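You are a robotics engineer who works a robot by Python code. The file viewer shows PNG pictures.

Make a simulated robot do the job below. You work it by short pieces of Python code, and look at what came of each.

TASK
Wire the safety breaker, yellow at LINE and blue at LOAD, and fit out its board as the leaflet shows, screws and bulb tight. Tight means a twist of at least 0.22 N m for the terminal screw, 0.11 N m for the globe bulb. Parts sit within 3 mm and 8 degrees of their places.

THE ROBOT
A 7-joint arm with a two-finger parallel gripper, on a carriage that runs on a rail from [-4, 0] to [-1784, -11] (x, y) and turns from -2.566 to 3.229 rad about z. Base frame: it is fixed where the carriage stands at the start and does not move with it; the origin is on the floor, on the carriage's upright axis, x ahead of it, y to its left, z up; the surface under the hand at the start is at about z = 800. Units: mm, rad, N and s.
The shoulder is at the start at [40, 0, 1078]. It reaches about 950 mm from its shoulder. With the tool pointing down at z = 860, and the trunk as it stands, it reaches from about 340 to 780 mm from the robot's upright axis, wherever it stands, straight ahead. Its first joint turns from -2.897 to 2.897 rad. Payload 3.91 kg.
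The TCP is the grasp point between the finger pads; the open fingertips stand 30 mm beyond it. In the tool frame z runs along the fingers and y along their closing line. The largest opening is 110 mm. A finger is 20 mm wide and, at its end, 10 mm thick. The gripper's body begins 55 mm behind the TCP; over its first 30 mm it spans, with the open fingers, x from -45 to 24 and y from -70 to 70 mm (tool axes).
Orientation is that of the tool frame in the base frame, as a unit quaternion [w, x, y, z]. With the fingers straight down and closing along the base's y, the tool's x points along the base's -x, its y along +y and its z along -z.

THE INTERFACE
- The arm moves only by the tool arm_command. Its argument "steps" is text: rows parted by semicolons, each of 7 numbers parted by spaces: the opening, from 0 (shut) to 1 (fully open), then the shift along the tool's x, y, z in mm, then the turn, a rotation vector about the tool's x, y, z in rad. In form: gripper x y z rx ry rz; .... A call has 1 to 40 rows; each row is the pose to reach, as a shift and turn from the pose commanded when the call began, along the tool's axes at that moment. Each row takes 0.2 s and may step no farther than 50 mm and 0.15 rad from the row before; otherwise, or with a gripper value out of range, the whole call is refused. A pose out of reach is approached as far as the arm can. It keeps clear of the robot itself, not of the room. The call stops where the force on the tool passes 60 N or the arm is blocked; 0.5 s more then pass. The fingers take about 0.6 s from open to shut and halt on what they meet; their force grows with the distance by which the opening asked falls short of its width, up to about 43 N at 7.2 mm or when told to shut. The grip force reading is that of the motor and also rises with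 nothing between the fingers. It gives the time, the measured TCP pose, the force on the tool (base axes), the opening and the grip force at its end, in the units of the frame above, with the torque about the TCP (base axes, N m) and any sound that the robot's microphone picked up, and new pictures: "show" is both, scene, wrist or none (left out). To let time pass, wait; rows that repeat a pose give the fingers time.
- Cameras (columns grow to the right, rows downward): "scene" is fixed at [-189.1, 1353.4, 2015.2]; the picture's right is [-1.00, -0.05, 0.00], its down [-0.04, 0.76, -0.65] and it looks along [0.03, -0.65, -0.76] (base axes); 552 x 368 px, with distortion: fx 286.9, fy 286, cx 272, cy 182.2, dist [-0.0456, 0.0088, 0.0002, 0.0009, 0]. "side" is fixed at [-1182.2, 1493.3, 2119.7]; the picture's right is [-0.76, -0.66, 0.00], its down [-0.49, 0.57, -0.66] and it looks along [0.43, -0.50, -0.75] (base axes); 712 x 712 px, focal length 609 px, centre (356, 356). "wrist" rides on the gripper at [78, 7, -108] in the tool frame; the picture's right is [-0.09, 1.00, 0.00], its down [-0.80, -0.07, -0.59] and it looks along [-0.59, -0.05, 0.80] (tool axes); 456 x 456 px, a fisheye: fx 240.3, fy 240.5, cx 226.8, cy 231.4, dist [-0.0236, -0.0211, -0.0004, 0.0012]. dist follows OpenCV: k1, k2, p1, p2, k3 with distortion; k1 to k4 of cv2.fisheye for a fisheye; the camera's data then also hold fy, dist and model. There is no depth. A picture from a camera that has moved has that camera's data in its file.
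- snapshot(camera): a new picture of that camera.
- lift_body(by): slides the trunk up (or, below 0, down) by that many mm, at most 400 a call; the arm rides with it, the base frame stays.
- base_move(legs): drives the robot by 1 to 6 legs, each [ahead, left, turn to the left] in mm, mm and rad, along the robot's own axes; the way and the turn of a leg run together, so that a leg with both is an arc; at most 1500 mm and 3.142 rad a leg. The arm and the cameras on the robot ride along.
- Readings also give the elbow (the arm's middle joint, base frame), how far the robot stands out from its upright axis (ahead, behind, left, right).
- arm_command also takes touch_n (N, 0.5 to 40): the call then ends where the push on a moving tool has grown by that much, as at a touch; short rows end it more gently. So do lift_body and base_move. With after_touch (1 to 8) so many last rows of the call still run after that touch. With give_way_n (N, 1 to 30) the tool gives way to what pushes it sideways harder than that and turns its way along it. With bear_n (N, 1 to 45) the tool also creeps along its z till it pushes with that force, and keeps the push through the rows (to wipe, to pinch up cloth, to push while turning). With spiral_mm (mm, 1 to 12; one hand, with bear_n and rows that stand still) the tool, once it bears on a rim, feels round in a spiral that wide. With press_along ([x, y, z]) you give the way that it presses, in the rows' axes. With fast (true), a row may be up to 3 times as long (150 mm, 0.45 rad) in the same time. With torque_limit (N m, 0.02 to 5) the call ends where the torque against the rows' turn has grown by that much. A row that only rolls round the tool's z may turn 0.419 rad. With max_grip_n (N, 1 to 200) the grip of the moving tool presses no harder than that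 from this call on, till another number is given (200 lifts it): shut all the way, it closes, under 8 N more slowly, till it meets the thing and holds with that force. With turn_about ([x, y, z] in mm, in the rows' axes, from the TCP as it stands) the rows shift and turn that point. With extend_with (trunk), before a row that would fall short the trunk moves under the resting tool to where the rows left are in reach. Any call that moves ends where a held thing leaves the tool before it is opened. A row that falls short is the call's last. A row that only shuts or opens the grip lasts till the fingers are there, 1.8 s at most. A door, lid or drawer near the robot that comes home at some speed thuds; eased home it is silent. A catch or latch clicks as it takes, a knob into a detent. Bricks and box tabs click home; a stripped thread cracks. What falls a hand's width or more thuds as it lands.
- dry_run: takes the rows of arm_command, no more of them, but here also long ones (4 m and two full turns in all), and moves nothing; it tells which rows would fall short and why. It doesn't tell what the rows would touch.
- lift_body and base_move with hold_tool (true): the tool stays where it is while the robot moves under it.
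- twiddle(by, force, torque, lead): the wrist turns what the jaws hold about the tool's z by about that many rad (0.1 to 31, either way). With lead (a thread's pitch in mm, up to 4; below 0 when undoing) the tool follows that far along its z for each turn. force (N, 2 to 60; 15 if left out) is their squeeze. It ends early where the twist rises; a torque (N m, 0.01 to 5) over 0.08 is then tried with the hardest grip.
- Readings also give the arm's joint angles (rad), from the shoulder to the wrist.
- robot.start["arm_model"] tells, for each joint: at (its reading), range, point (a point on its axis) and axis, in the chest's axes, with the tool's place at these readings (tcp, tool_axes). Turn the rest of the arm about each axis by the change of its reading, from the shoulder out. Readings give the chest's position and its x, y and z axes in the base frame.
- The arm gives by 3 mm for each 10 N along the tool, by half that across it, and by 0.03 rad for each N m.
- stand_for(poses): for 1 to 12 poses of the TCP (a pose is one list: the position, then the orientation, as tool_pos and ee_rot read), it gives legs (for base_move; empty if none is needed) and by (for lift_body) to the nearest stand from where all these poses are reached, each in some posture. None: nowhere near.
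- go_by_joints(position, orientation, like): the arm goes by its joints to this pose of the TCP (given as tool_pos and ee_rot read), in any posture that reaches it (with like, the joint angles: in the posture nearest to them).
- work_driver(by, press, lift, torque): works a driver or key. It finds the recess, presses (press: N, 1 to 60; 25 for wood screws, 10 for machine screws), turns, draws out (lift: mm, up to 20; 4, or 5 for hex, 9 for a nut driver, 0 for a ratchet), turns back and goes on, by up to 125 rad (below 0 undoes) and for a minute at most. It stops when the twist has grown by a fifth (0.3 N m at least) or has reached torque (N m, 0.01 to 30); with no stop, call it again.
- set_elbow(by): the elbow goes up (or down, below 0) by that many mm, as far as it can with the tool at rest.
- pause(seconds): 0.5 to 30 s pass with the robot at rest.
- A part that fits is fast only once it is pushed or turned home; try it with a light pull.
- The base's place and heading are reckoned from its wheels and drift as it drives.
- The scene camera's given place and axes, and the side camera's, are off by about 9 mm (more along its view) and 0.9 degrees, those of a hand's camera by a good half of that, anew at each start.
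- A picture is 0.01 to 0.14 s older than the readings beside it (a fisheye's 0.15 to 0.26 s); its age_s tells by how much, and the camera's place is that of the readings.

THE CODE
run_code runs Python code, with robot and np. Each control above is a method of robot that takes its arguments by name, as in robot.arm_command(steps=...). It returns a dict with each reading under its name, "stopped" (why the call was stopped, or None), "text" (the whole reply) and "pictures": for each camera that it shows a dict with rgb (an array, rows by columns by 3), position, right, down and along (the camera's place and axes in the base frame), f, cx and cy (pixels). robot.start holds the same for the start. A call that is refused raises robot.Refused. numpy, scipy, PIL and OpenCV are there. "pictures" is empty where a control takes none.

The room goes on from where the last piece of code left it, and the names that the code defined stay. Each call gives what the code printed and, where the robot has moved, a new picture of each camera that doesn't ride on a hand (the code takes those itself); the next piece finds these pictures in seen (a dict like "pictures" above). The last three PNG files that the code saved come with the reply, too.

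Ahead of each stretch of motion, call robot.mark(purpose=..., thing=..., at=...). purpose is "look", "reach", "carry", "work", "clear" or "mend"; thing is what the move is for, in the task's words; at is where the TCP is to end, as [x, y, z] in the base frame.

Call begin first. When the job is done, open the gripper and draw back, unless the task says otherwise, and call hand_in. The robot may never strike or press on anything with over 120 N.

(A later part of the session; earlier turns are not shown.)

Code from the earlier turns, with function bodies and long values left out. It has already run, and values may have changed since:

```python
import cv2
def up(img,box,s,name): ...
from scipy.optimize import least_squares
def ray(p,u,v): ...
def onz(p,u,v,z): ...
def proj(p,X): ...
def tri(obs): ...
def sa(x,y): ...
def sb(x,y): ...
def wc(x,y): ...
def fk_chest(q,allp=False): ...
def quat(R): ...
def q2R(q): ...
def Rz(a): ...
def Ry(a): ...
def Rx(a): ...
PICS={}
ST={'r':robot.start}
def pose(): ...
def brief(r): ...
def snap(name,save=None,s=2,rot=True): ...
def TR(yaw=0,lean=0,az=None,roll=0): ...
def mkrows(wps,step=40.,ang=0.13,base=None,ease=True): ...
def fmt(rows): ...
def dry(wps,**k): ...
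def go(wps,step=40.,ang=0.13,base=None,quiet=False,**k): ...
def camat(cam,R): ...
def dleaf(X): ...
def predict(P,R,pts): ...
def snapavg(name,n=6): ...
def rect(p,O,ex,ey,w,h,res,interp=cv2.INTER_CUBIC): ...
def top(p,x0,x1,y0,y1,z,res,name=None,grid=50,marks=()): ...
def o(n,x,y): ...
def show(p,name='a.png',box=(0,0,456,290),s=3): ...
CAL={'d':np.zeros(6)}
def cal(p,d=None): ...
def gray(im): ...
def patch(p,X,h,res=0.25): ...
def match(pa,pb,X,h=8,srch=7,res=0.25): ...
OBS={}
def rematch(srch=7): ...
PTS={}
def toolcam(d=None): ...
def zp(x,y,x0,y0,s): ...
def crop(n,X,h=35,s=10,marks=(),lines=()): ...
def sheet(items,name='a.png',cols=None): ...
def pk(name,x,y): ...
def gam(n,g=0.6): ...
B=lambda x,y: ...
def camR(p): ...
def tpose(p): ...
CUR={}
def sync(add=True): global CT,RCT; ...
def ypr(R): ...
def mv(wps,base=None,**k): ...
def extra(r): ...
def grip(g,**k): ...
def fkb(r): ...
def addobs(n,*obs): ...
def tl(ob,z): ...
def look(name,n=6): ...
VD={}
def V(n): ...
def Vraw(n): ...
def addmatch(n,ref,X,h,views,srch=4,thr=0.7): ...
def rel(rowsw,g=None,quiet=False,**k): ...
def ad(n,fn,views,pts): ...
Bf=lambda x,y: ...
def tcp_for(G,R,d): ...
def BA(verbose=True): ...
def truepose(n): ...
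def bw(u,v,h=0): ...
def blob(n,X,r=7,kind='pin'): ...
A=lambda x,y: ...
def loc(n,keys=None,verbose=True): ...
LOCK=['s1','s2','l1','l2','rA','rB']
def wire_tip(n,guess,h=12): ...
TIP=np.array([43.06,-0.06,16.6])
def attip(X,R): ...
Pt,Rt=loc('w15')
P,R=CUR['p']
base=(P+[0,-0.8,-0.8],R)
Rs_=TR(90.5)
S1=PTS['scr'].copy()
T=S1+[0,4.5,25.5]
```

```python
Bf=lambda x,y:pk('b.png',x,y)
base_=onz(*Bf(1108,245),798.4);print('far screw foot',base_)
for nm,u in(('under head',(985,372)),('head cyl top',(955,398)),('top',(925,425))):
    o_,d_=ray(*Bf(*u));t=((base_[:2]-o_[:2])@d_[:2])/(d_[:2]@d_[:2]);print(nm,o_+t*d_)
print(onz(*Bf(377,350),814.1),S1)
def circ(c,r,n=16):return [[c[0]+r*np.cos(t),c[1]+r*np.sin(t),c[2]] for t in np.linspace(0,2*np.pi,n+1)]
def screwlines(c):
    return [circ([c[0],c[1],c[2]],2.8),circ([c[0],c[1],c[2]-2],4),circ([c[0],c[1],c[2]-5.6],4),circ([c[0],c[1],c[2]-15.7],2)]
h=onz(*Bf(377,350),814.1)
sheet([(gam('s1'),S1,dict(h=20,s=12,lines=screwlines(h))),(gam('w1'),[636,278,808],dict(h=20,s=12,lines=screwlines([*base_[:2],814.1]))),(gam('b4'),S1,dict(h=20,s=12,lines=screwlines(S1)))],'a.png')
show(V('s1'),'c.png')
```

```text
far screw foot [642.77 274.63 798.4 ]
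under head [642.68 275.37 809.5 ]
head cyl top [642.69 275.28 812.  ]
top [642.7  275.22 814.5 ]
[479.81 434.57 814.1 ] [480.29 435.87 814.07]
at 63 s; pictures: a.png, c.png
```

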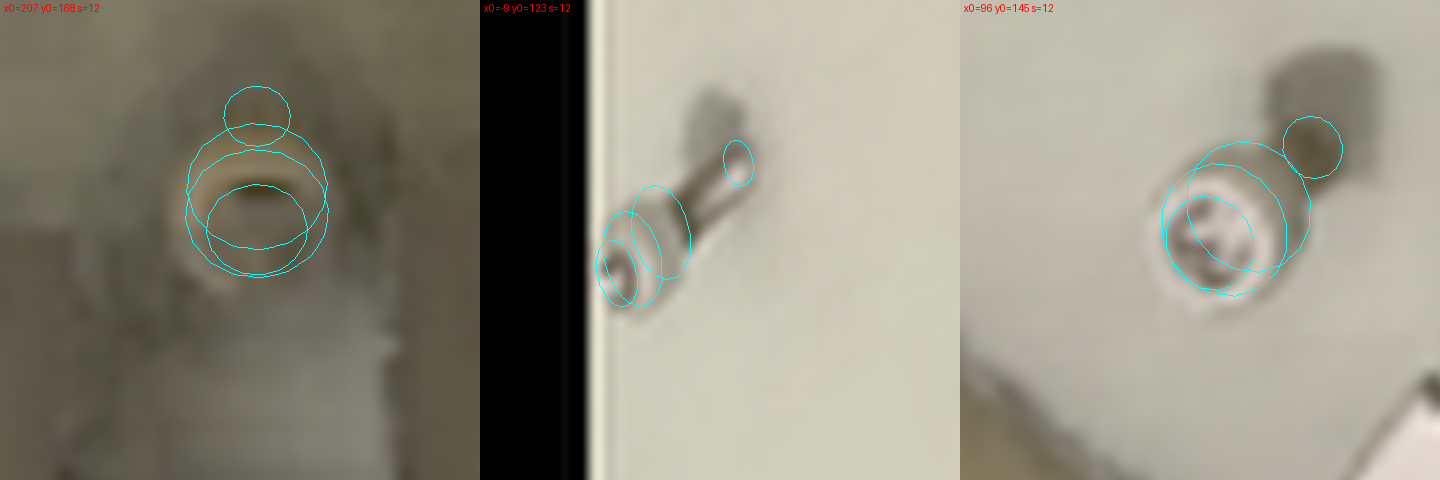

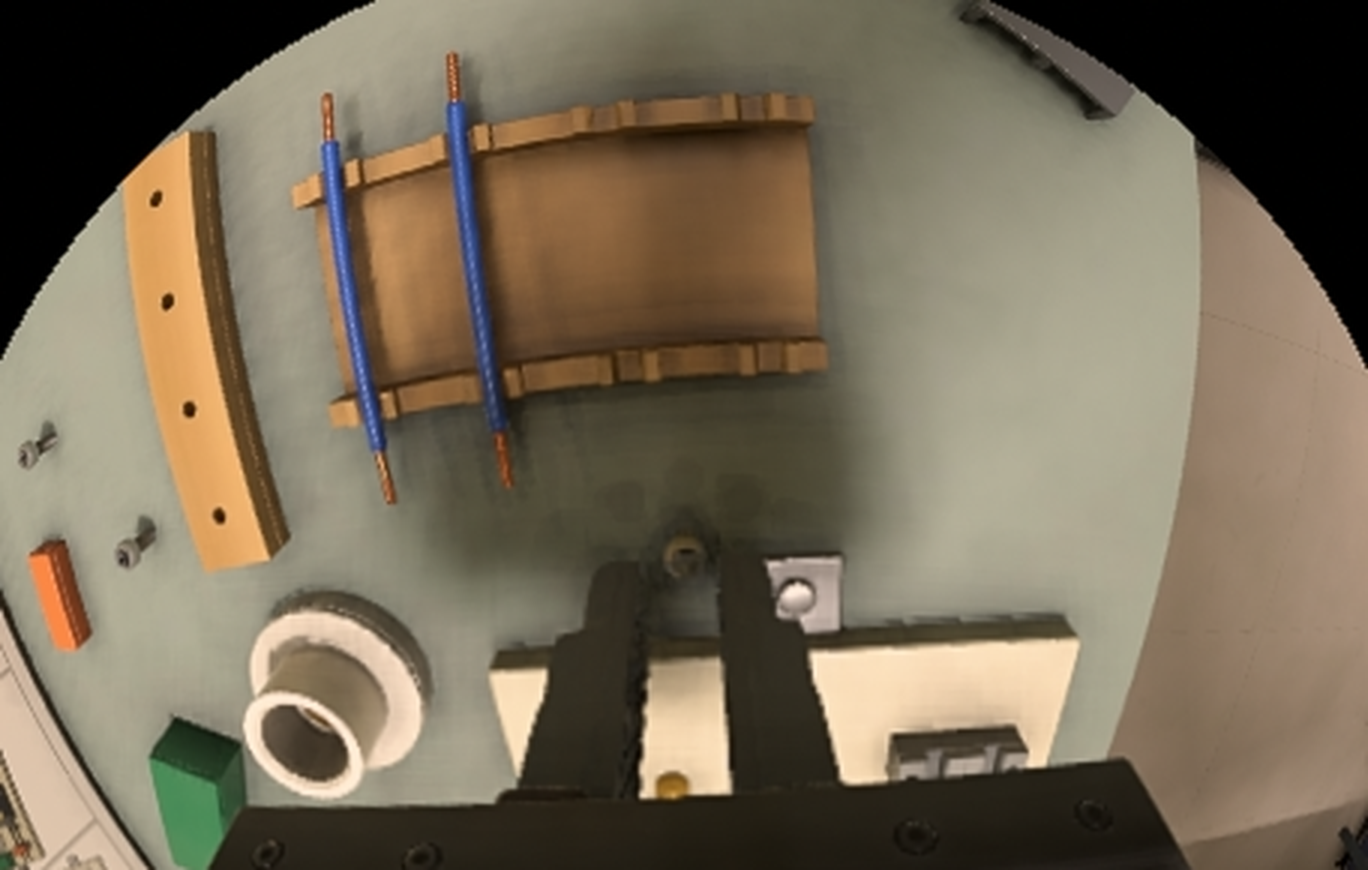

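```python
def darkblob(n,X,r=6):
    p=V(n);c=proj(p,np.array(X,float));s=4
    for it in range(2):
        x0,y0=c[0]-r,c[1]-r
        im=cv2.warpAffine(gray(p['rgb']),np.array([[1/s,0,x0],[0,1/s,y0]]),(2*r*s+1,2*r*s+1),flags=cv2.INTER_CUBIC|cv2.WARP_INVERSE_MAP)
        yy,xx=np.mgrid[:im.shape[0],:im.shape[1]];rr=np.hypot(xx-r*s,yy-r*s)/s
        m=(im<(np.median(im)+im[rr<r].min())/2)&(rr<r);c=np.array([x0+xx[m].mean()/s,y0+yy[m].mean()/s])
    return c
REF={'ear':('b4',6),'cFR':('b4',4),'cNR':('b5',4),'LAMP':('b5',11),'LOAD':('b5',8),'SOCK':('w3',9),'LINE':('w3',9),'cNL':('w3',4),'cFL':('w3',4),'lpin':('b5',7)}
def loc(n,keys=None,verbose=True,store=False):
    VD[n]=np.zeros(6);ob=[]
    for k in (keys or LOCK):
        c0=proj(V(n),PTS[k]);dist=np.linalg.norm(PTS[k]-V(n)['position'])
        if not(12<c0[1]<255 and np.hypot(c0[0]-227,c0[1]-231)<230):continue
        try:
            if k in REF:
                ref,h=REF[k];c,s_=match(V(ref),V(n),onz(V(ref),*OBS[k][ref],PTS[k][2]),h,3.5)
                if s_<0.75:c=None
            elif k[0]=='h':c=darkblob(n,PTS[k])
            else:
                kind='ring' if k[0]=='r' else 'pin';c=blob(n,PTS[k],int(round((6.3 if kind=='ring' else 6)*240/dist+1)),kind)
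        except Exception as e:c=None
        if c is not None and np.linalg.norm(c-c0)<4.5:ob.append((k,c))
    def res(x):
        p=cal(PICS[n],CAL['d']+x);return np.concatenate([((proj(p,PTS[k])-c)/0.3) for k,c in ob]+[x[:3]/0.7,x[3:]/1.0])
    s=least_squares(res,np.zeros(6),loss='soft_l1');VD[n]=s.x
    if store:
        for k,c in ob:
            if np.linalg.norm(proj(V(n),PTS[k])-c)<1.2:OBS[k][n]=c
    tp_=truepose(n)
    if verbose:print(n,'loc',{k:np.round(proj(V(n),PTS[k])-c,1).tolist() for k,c in ob},'true',tp_[0],'minus reading',tp_[0]-tpose(PICS[n])[0],ypr(tp_[1]))
    CUR['p']=tp_;return tp_
uv=Bf(377,350)[1:]
Pt,Rt=loc('s1',['ear','cFR','cNR','h1','h2','h3'],store=True)
h=onz(V('s1'),*uv,814.2);print(h)
```

```text
s1 loc {'ear': [-0.0, 0.2], 'cFR': [0.2, 0.0], 'cNR': [-0.2, 0.2], 'h1': [0.1, -0.1], 'h2': [-0.2, -0.1], 'h3': [-0.1, -0.2]} true [481.37 441.62 849.32] minus reading [0.59 0.5  0.91] [90.51  0.21 51.8 ]
[480.41 435.47 814.2 ]
at 63 s; pictures: none, as the robot has not moved
```

```python
R=CUR['p'][1];T=np.array([480.4,440.1,839.3])
mv([(T+[0,0,5],R,0.125),(T,R,0.125)])
grip(0.0)
p=look('s2');Pt,Rt=loc('s2',['ear','cFR','cNR','h1','h2','h3'])
h=np.array([480.4,435.6,814.2]);print(Rt.T@(h-Pt))
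sheet([(gam('s2',.5),h,dict(h=24,s=15)),(gam('s2',.5),h,dict(h=24,s=15,lines=screwlines(h)))],'a.png')
```

```text
t 63.9 P [480.17 439.95 838.27] err [-0.23 -0.15 -1.03] rot err [-0.61  1.54  1.89] ypr [90.62  0.13 73.  ] F [-0.3, 0.6, 0.6] T [-0.01, -0.03, 0.0] w 14.1 gf 0.0
t 64.5 P [480.18 439.94 838.29] ypr [90.62  0.14 70.92] F [0.1, 0.0, -0.2] T [0.03, -0.01, 0.03] w 7.6 gf 42.9
  > mean force: [0.17, -0.28, 0.02]
s2 loc {'cFR': [0.4, 0.1], 'cNR': [-0.3, 0.5], 'h1': [-0.0, -0.0], 'h2': [-0.3, -0.2], 'h3': [-0.0, -0.2]} true [480.54 440.28 839.37] minus reading [0.37 0.37 1.08] [90.56  0.15 70.39]
[ 4.74  0.21 25.16]
at 65 s; pictures: scene, side, a.png
```

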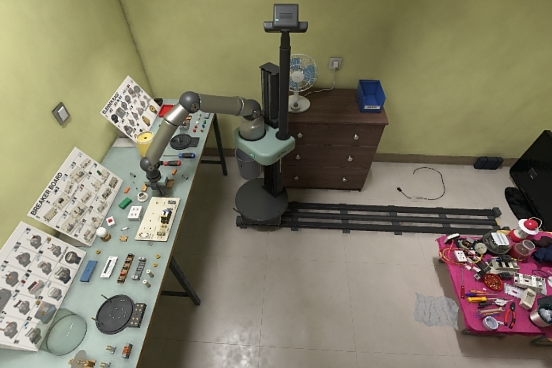

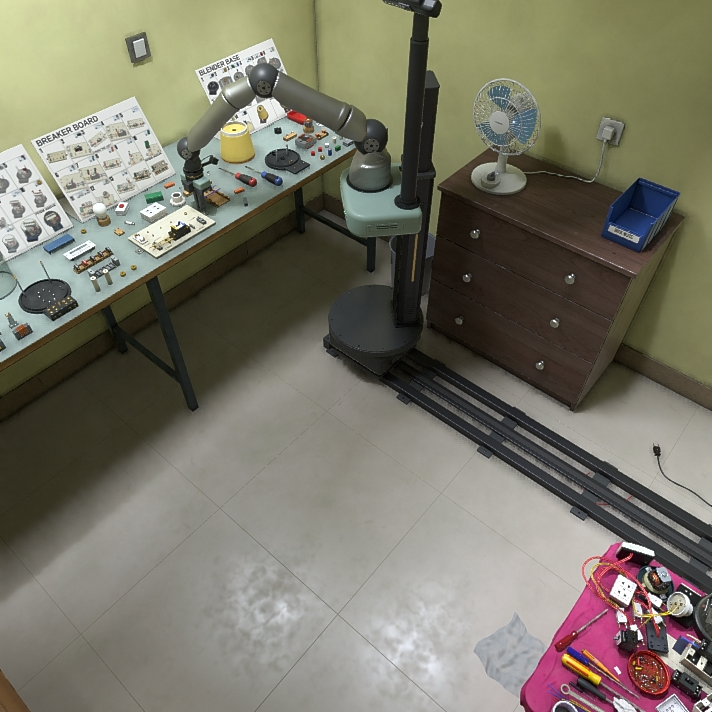

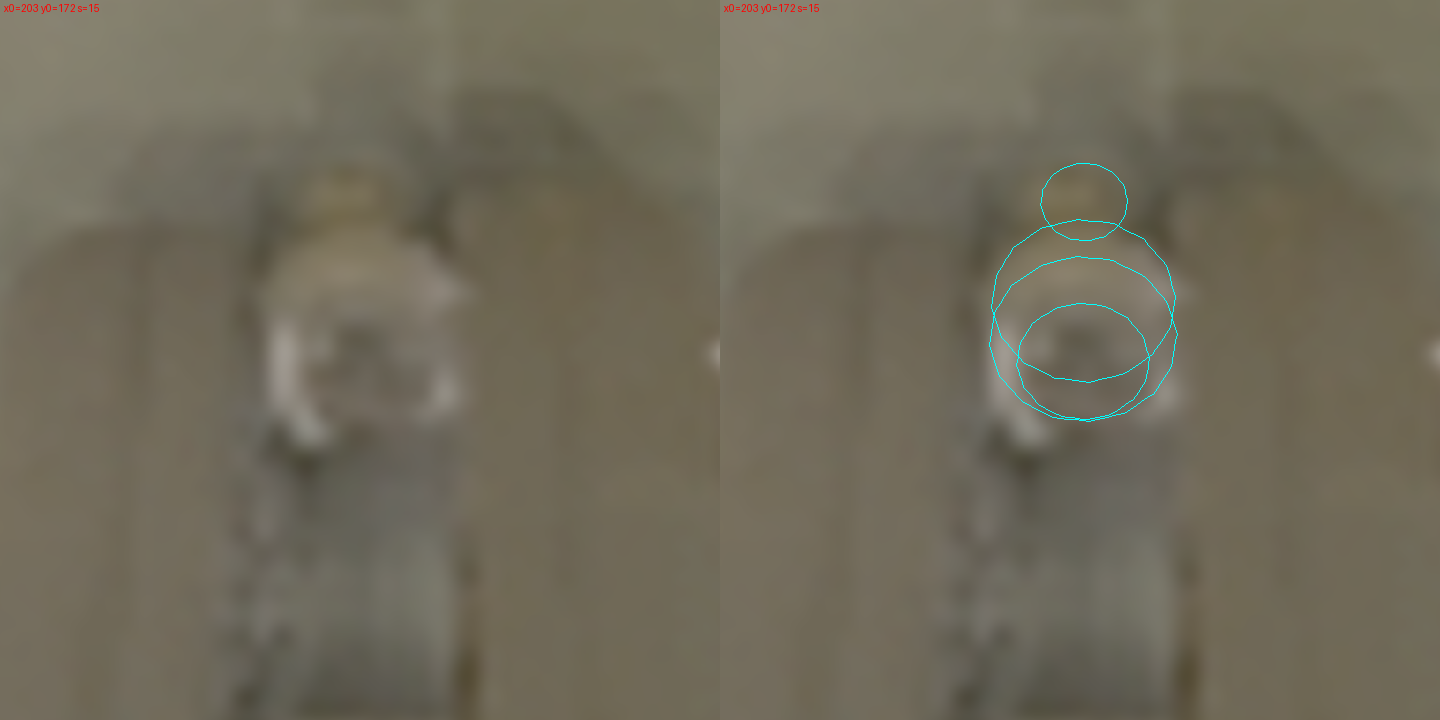

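```python
TIP=np.array([4.5,0.1,41.1]);Rs_=TR(90.55)
HL={'lineA':np.array([415.65,621.9,833]),'lineB':np.array([398.7,621.8,833]),'loadA':np.array([416.2,564.95,833]),'loadB':np.array([399.2,564.8,833])}
H=HL['lineA'];T=H-Rs_@TIP
robot.mark(purpose='carry',thing='terminal screw',at=T.tolist())
P,R=CUR['p']
mv([(P+[0,0,30],Rs_,None,30),([470,490,900],Rs_),([430,605,908],Rs_),(T+[2,0,24],Rs_),(T+[0,0,5],Rs_,None,10)])
p=look('s3');Pt,Rt=loc('s3',store=True);tw=Pt+Rt@TIP;print('tip',tw,tw-H)
sheet([(gam('s3',.6),H,dict(h=30,s=12)),(gam('s3',.6),H,dict(h=30,s=12,lines=screwlines(tw+[0,0,15.8])+[circ(H,4.3),circ(HL['lineB'],4.3)]))],'a.png')
```

```text
t 67.4 P [415.54 626.57 879.3 ] err [-0.17  0.17  0.2 ] rot err [-3.51  4.58  0.59] ypr [  90.58    0.33 -142.56] F [-0.4, 0.6, -0.4] T [-0.02, 0.0, -0.01] w 7.6 gf 42.7
s3 loc {'s1': [0.0, -0.1], 's2': [0.0, -0.0], 'l1': [-0.0, 0.0], 'l2': [0.1, -0.0], 'rA': [0.1, -0.2], 'rB': [-0.3, 0.4]} true [414.86 627.02 879.01] minus reading [-0.7   0.51 -0.7 ] [  90.6     0.32 -144.76]
tip [414.61 622.38 837.93] [-1.04  0.48  4.93]
at 68 s; pictures: scene, side, a.png
```

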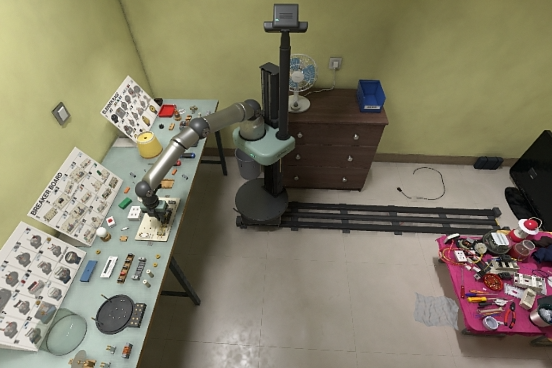

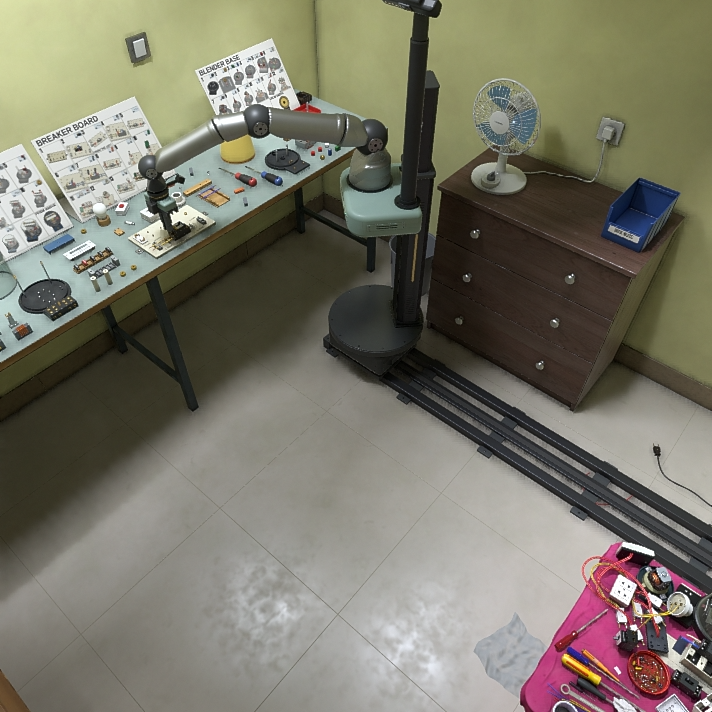

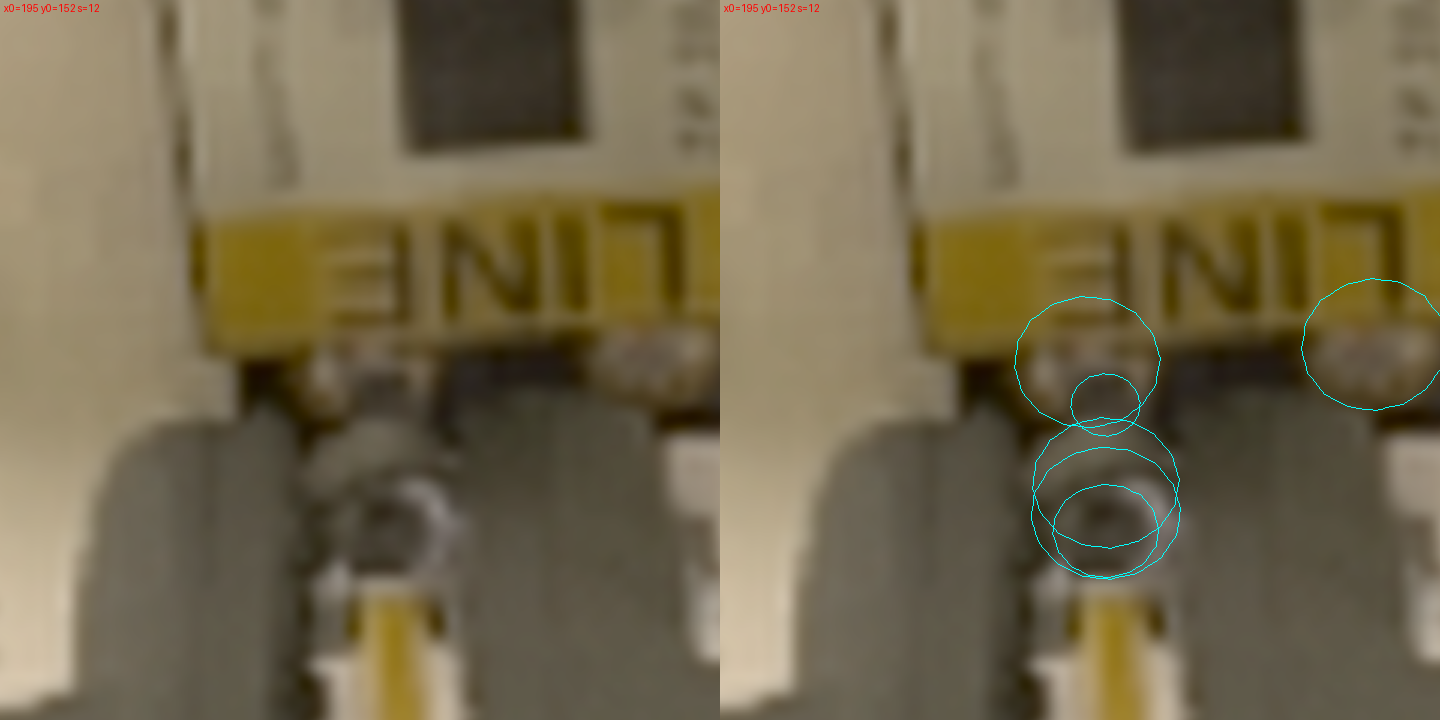

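```python
R=CUR['p'][1]
mv([attip(H+[0,0,1.5],R)])
p=look('s4');Pt,Rt=loc('s4');tw=Pt+Rt@TIP;print('tip',tw-H)
if np.hypot(*(tw-H)[:2])<0.8:
    mv([attip(H+[0,0,0.3],Rt),attip(H+[0,0,-11.5],Rt)+(None,2)],touch_n=2.5)
    p=look('s5');Pt,Rt=loc('s5');tw=Pt+Rt@TIP;print('tip',tw-H,ST['r']['text'].split('\n')[3:6])
    sheet([(gam('s5',.6),H,dict(h=30,s=12)),(gam('s5',.6),H,dict(h=30,s=12,lines=screwlines(tw+[0,0,15.8])+[circ(H,4.3),circ(HL['lineB'],4.3)]))],'a.png')
```

```text
t 68.3 P [417.04 626.28 876.9 ] err [ 1.15 -0.26  1.31] rot err [-1.34  0.55  2.89] ypr [  90.76    0.39 -138.08] F [0.2, -0.3, -0.1] T [0.02, 0.0, 0.01] w 7.6 gf 42.3
s4 loc {'s1': [0.2, -0.2], 's2': [-0.1, -0.1], 'l1': [-0.2, -0.2], 'l2': [-0.1, 0.0], 'rA': [0.3, 0.0], 'rB': [-0.1, 0.3]} true [415.87 625.77 876.23] minus reading [-1.   -0.65 -0.88] [  90.7     0.39 -139.33]
tip [-0.03 -0.82  2.15]
at 69 s; pictures: scene, side
```

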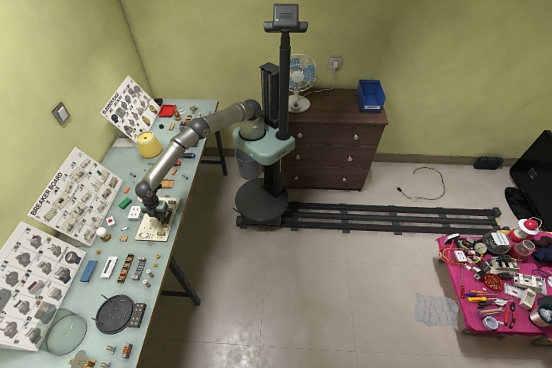

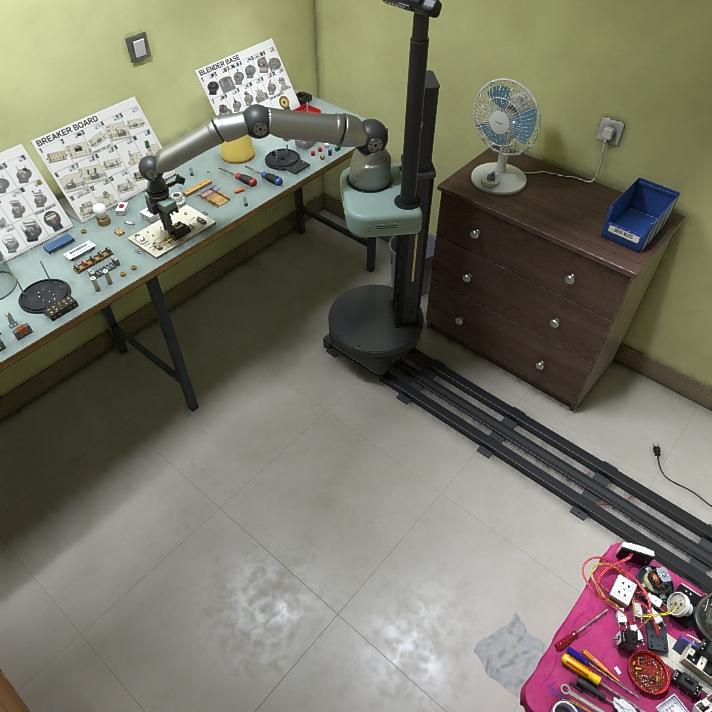

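```python
mv([attip(H+[0,-0.1,0.6],Rt),attip(H+[0,-0.1,-11.5],Rt)+(None,2)],touch_n=2.5)
p=look('s5');Pt,Rt=loc('s5');tw=Pt+Rt@TIP;print('tip',tw-H,ST['r']['text'].split('\n')[3:6])
sheet([(gam('s5',.6),H,dict(h=30,s=12)),(gam('s5',.6),H,dict(h=30,s=12,lines=screwlines(tw+[0,0,15.8])+[circ(H,4.3),circ(HL['lineB'],4.3)]))],'a.png')
```

```text
t 70.8 P [415.82 627.33 866.53] err [-0.09  0.85  3.95] rot err [ 1.61 -3.24 -2.09] ypr [  90.58    0.2  -124.63] F [-0.6, 0.1, -0.1] T [-0.01, -0.02, -0.02] w 7.7 gf 43.4
  STOP: stopped in row 7: the force on the tool changed by as much as was asked; the commanded pose now lies on the row's line, as far along as the tool got
  > stopped in row 7: the force on the tool changed by as much as was asked; the commanded pose now lies on the row's line, as far along as the tool got
s5 loc {'s1': [0.0, -0.1], 's2': [-0.0, 0.0], 'l1': [-0.1, -0.1], 'l2': [0.1, 0.0], 'rA': [0.1, -0.2], 'rB': [-0.1, 0.2]} true [415.77 626.9  866.07] minus reading [-0.01 -0.5  -0.44] [  90.59    0.23 -125.46]
tip [-0.02  0.37 -8.02] ['wrist_force: [0.0, -0.1, 0.3]', 'mean force: [-0.03, 0.14, 0.35]', 'torque: [0.02, -0.07, 0.02]']
at 71 s; pictures: scene, side, a.png
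```

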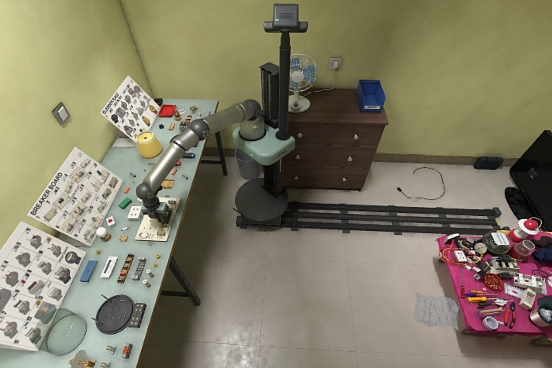

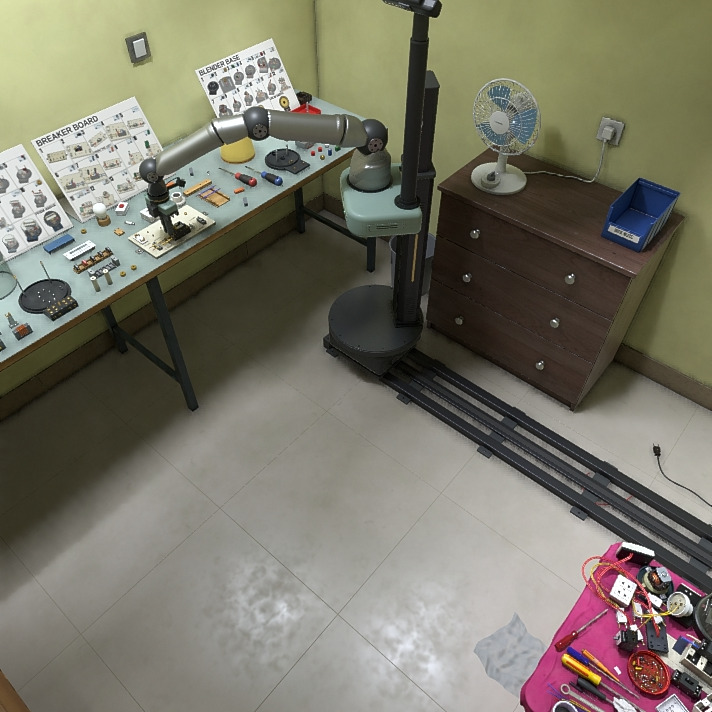

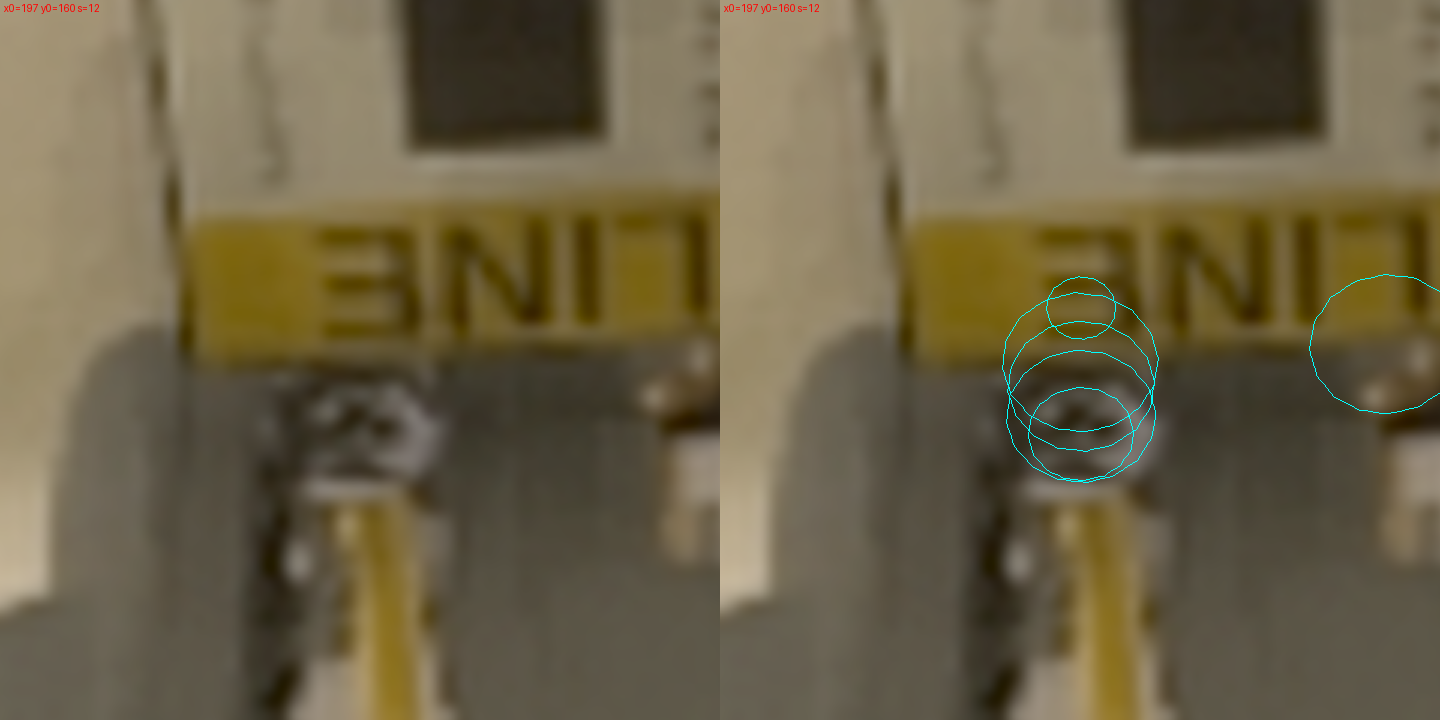

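```python
SC={'A':[637,412,814],'B':[665,370,814],'C':[642.7,275.2,814]}
sheet([(v,SC[k],dict(h=14,s=11,marks=[SC[k]])) for k in SC for v in('s1','w1','w10','o2')],'a.png',4)
```

```text
at 71 s; pictures: a.png
```

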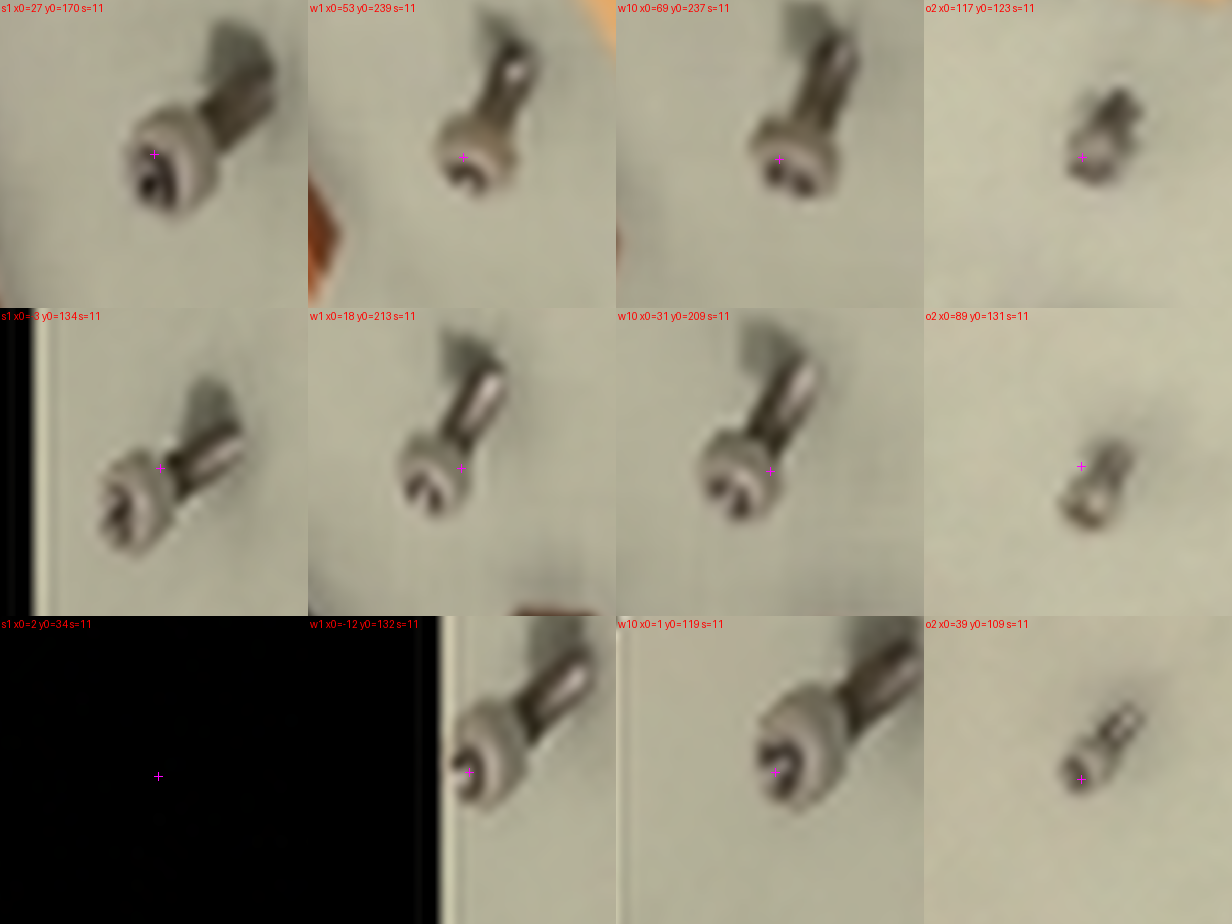

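```python
A=lambda x,y:pk('a.png',x,y)
for k,pts in {'A':[(155,181),(470,177),(790,180),(1092,168)],'B':[(118,513),(425,495),(730,497),(1083,512)],'C':[(465,773),(778,768),(1077,774)]}.items():
    print(k,tri([A(*u) for u in pts]));SC[k]=np.mean([onz(*A(*u),814.2) for u in pts],0);print(SC[k])
robot.mark(purpose='clear',thing='terminal screw',at=[416,627,900])
P,R=CUR['p']
mv([(P,R,0.125),(P,R,0.125),(P+[0,0,14],R,0.125,14),(P+[0,-2,36],R,0.13)])
p=look('s6');loc('s6',verbose=False)
T=SC['C']+[0,4.5,27.2]
robot.mark(purpose='reach',thing='terminal screw',at=T.tolist())
mv([([520,460,905],Rs_,0.14),(T+[-12,16,50],Rs_,0.14),(T+[0,0,30],Rs_,0.14),(T+[0,0,9],Rs_,0.14,12)])
p=look('s7');print(CUR['p'][0]-T)
sheet([(gam('s6',.6),H,dict(h=24,s=15)),(gam('s7',.6),SC['C'],dict(h=24,s=15))],'a.png');show(V('s7'),'b.png')
```

```text
A (array([636.98, 413.88, 815.01]), [[0.0, 0.0], [-0.0, 0.1], [-0.4, 0.1], [0.2, -0.3]])
[637.85 414.3  814.2 ]
B (array([671.82, 371.47, 815.26]), [[-0.0, -0.0], [0.1, -0.2], [-0.2, 0.2], [0.1, -0.1]])
[673.24 371.85 814.2 ]
C (array([641.29, 274.88, 815.01]), [[0.4, -0.2], [-0.2, 0.1], [-0.1, 0.1]])
[642.25 274.83 814.2 ]
t 72.8 P [417.12 624.75 902.57] err [ 1.34 -0.15  0.5 ] rot err [ 2.43 -0.11 -0.09] ypr [  90.58    0.13 -160.47] F [0.6, 1.1, 0.7] T [0.02, 0.0, 0.02] w 13.8 gf 0.1
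t 76.3 P [642.49 278.07 851.4 ] err [ 0.24 -1.26  1.  ] rot err [1.12 3.19 0.91] ypr [ 90.6    0.19 160.72] F [-0.8, -0.8, 0.1] T [-0.01, 0.0, 0.01] w 14.7 gf 0.1
[ 0.13 -1.15 10.21]
at 77 s; pictures: scene, side, a.png, b.png
```

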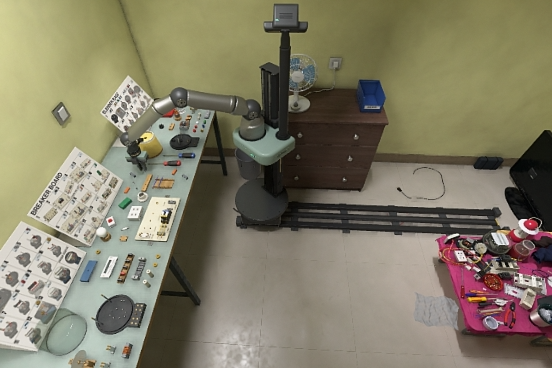

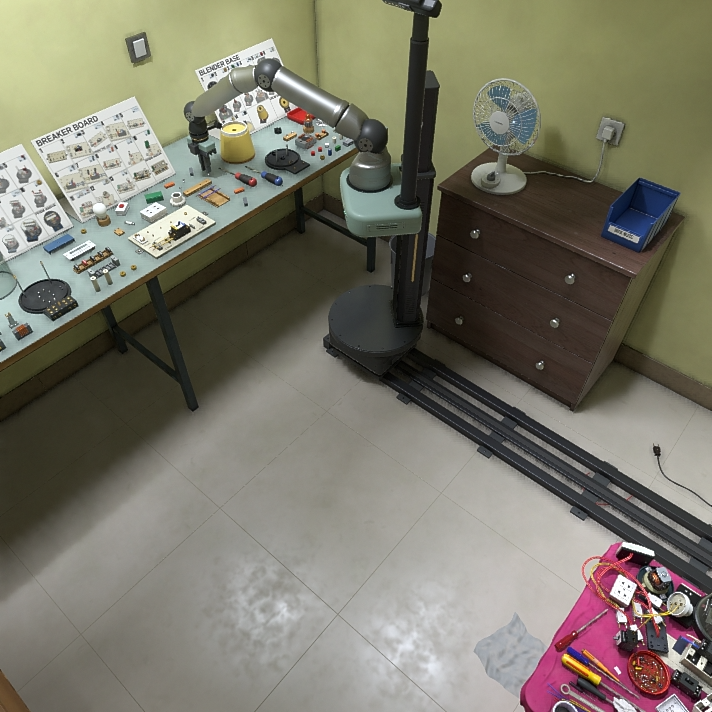

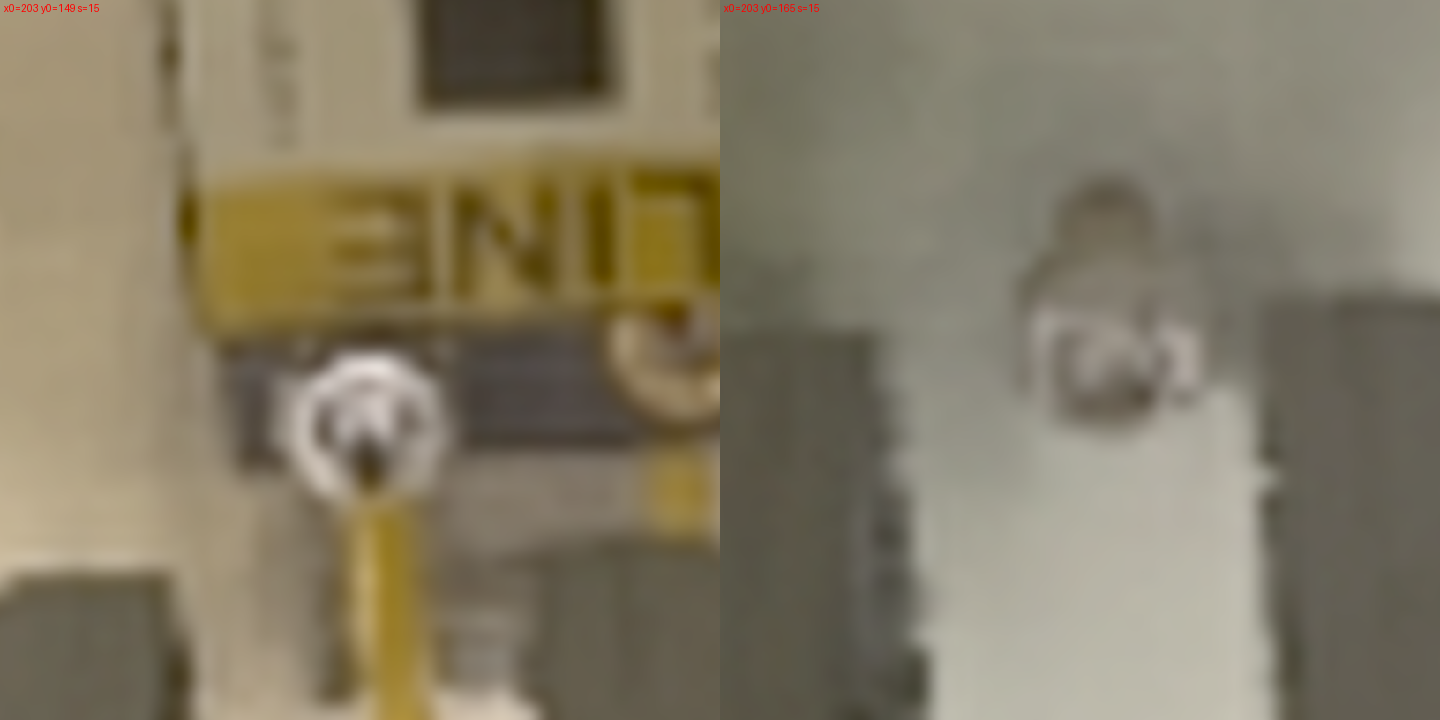

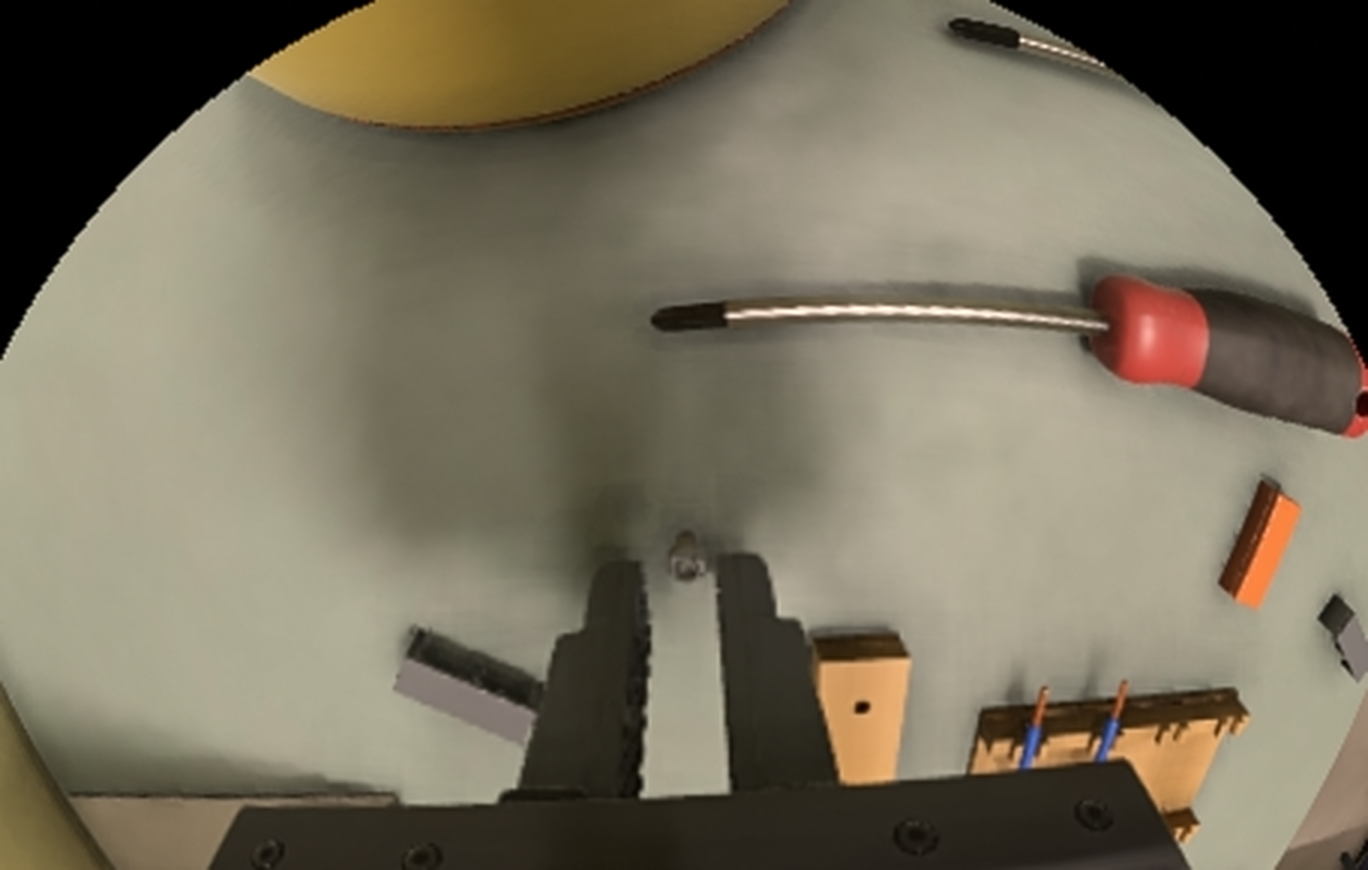

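```python
A2=lambda x,y:pk('a.png',x,y)
print('screw1 top',onz(*A2(367,425),840.8))
uvC=A2(1111,368)[1:];print(onz(V('s7'),*uvC,814.3))
sheet([(gam('s7',.45),[230,105],dict(h=22,s=11)),(gam('s7',.45),[328,11],dict(h=22,s=11)),(gam('s7',.8),[360,238],dict(h=22,s=11,marks=[PTS['tB1b'],PTS['tB2b']])),
 (gam('o2',.5),[32,112],dict(h=22,s=11)),(gam('o1',.5),[98,172],dict(h=30,s=8)),(gam('s7',.8),[287,235],dict(h=22,s=11,marks=[2*PTS['h3']-PTS['h2']]))],'a.png',3)
```

```text
screw1 top [415.87 622.27 840.8 ]
[640.95 274.96 814.3 ]
at 77 s; pictures: a.png
```

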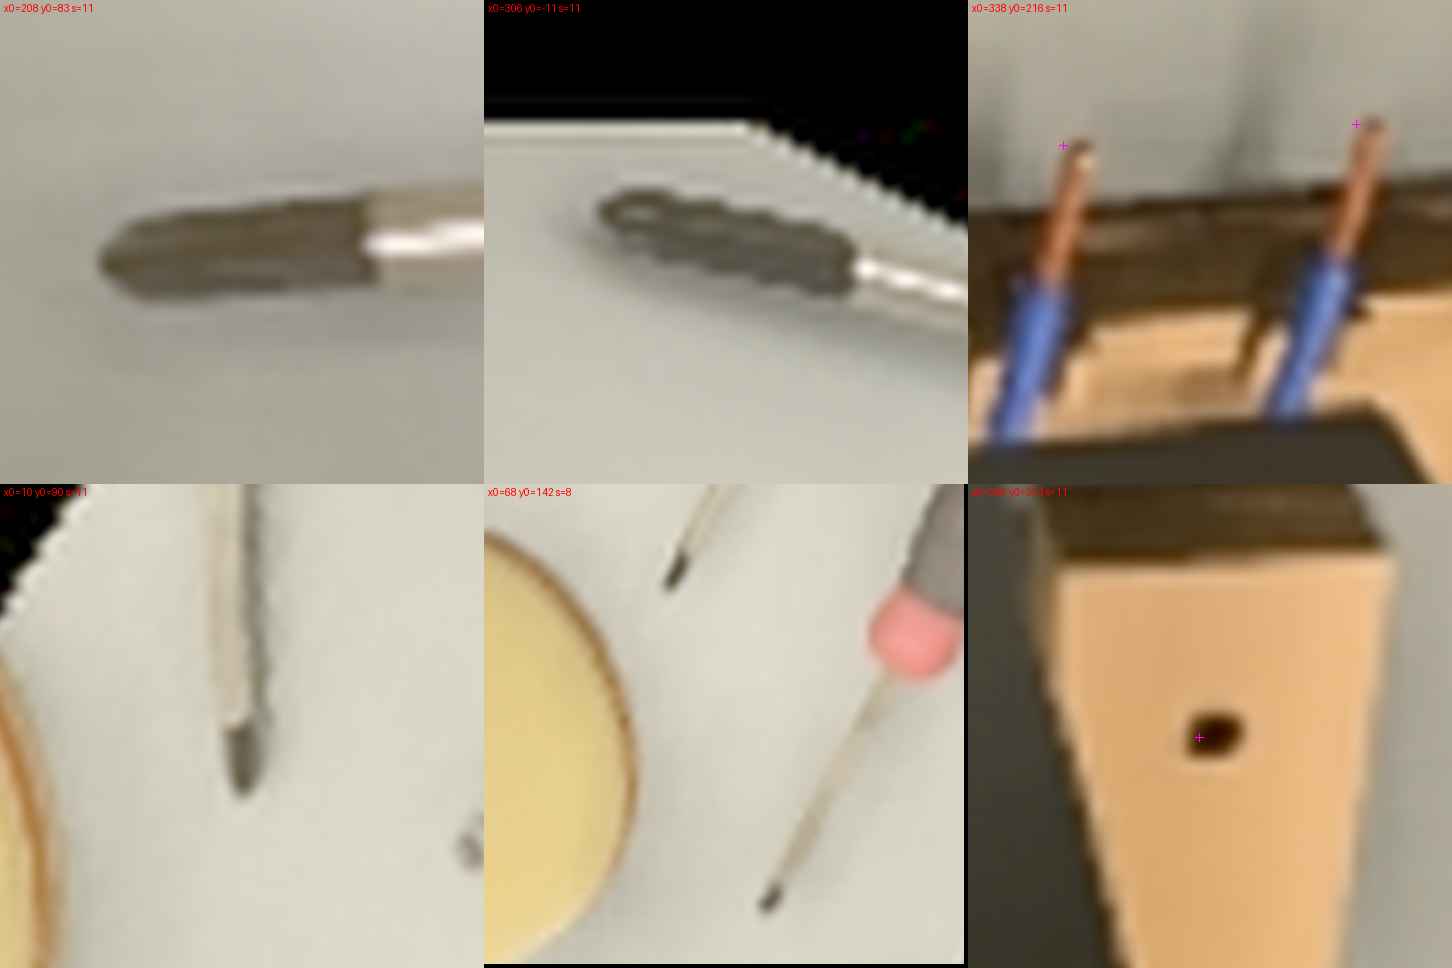

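```python
R=CUR['p'][1];h=np.array([640.95,274.96,814.3]);T=h+[0,4.5,26.3]
off=T-CUR['p'][0];Pexp=CUR['p'][0]+off
mv([(T+[0,0,5],R,0.125),(T,R,0.125)])
grip(0.0)
p=look('s8')
tc=toolcam()
def toolview(n,g=0.55):
    q=toolcam();q['rgb']=(255*(PICS[n]['rgb']/255.)**g).astype(np.uint8);return q
def screwT(c):
    return [circ([c[0],c[1],c[2]],2.8),circ([c[0],c[1],c[2]+1.5],4.4),circ([c[0],c[1],c[2]+5],4.4),circ([c[0],c[1],c[2]+15.9],2)]
hT=R.T@(h-T);print(hT)
sheet([(toolview('s8'),hT,dict(h=24,s=15)),(toolview('s8'),hT,dict(h=24,s=15,lines=screwT(hT)))],'a.png')
```

```text
t 77.8 P [640.97 281.22 839.9 ] err [ 0.02  1.76 -0.7 ] rot err [-1.32 -0.84 -1.21] ypr [  90.52    0.1  -175.31] F [0.0, 0.4, -1.0] T [0.02, 0.02, -0.02] w 13.5 gf 0.1
t 78.4 P [640.98 281.22 839.99] ypr [  90.52    0.1  -176.3 ] F [-1.2, -0.3, -0.5] T [-0.01, -0.01, 0.01] w 7.6 gf 43.0
  > mean force: [0.15, 0.22, 0.14]
[ 4.53 -0.02 26.29]
at 79 s; pictures: scene, side, a.png
```

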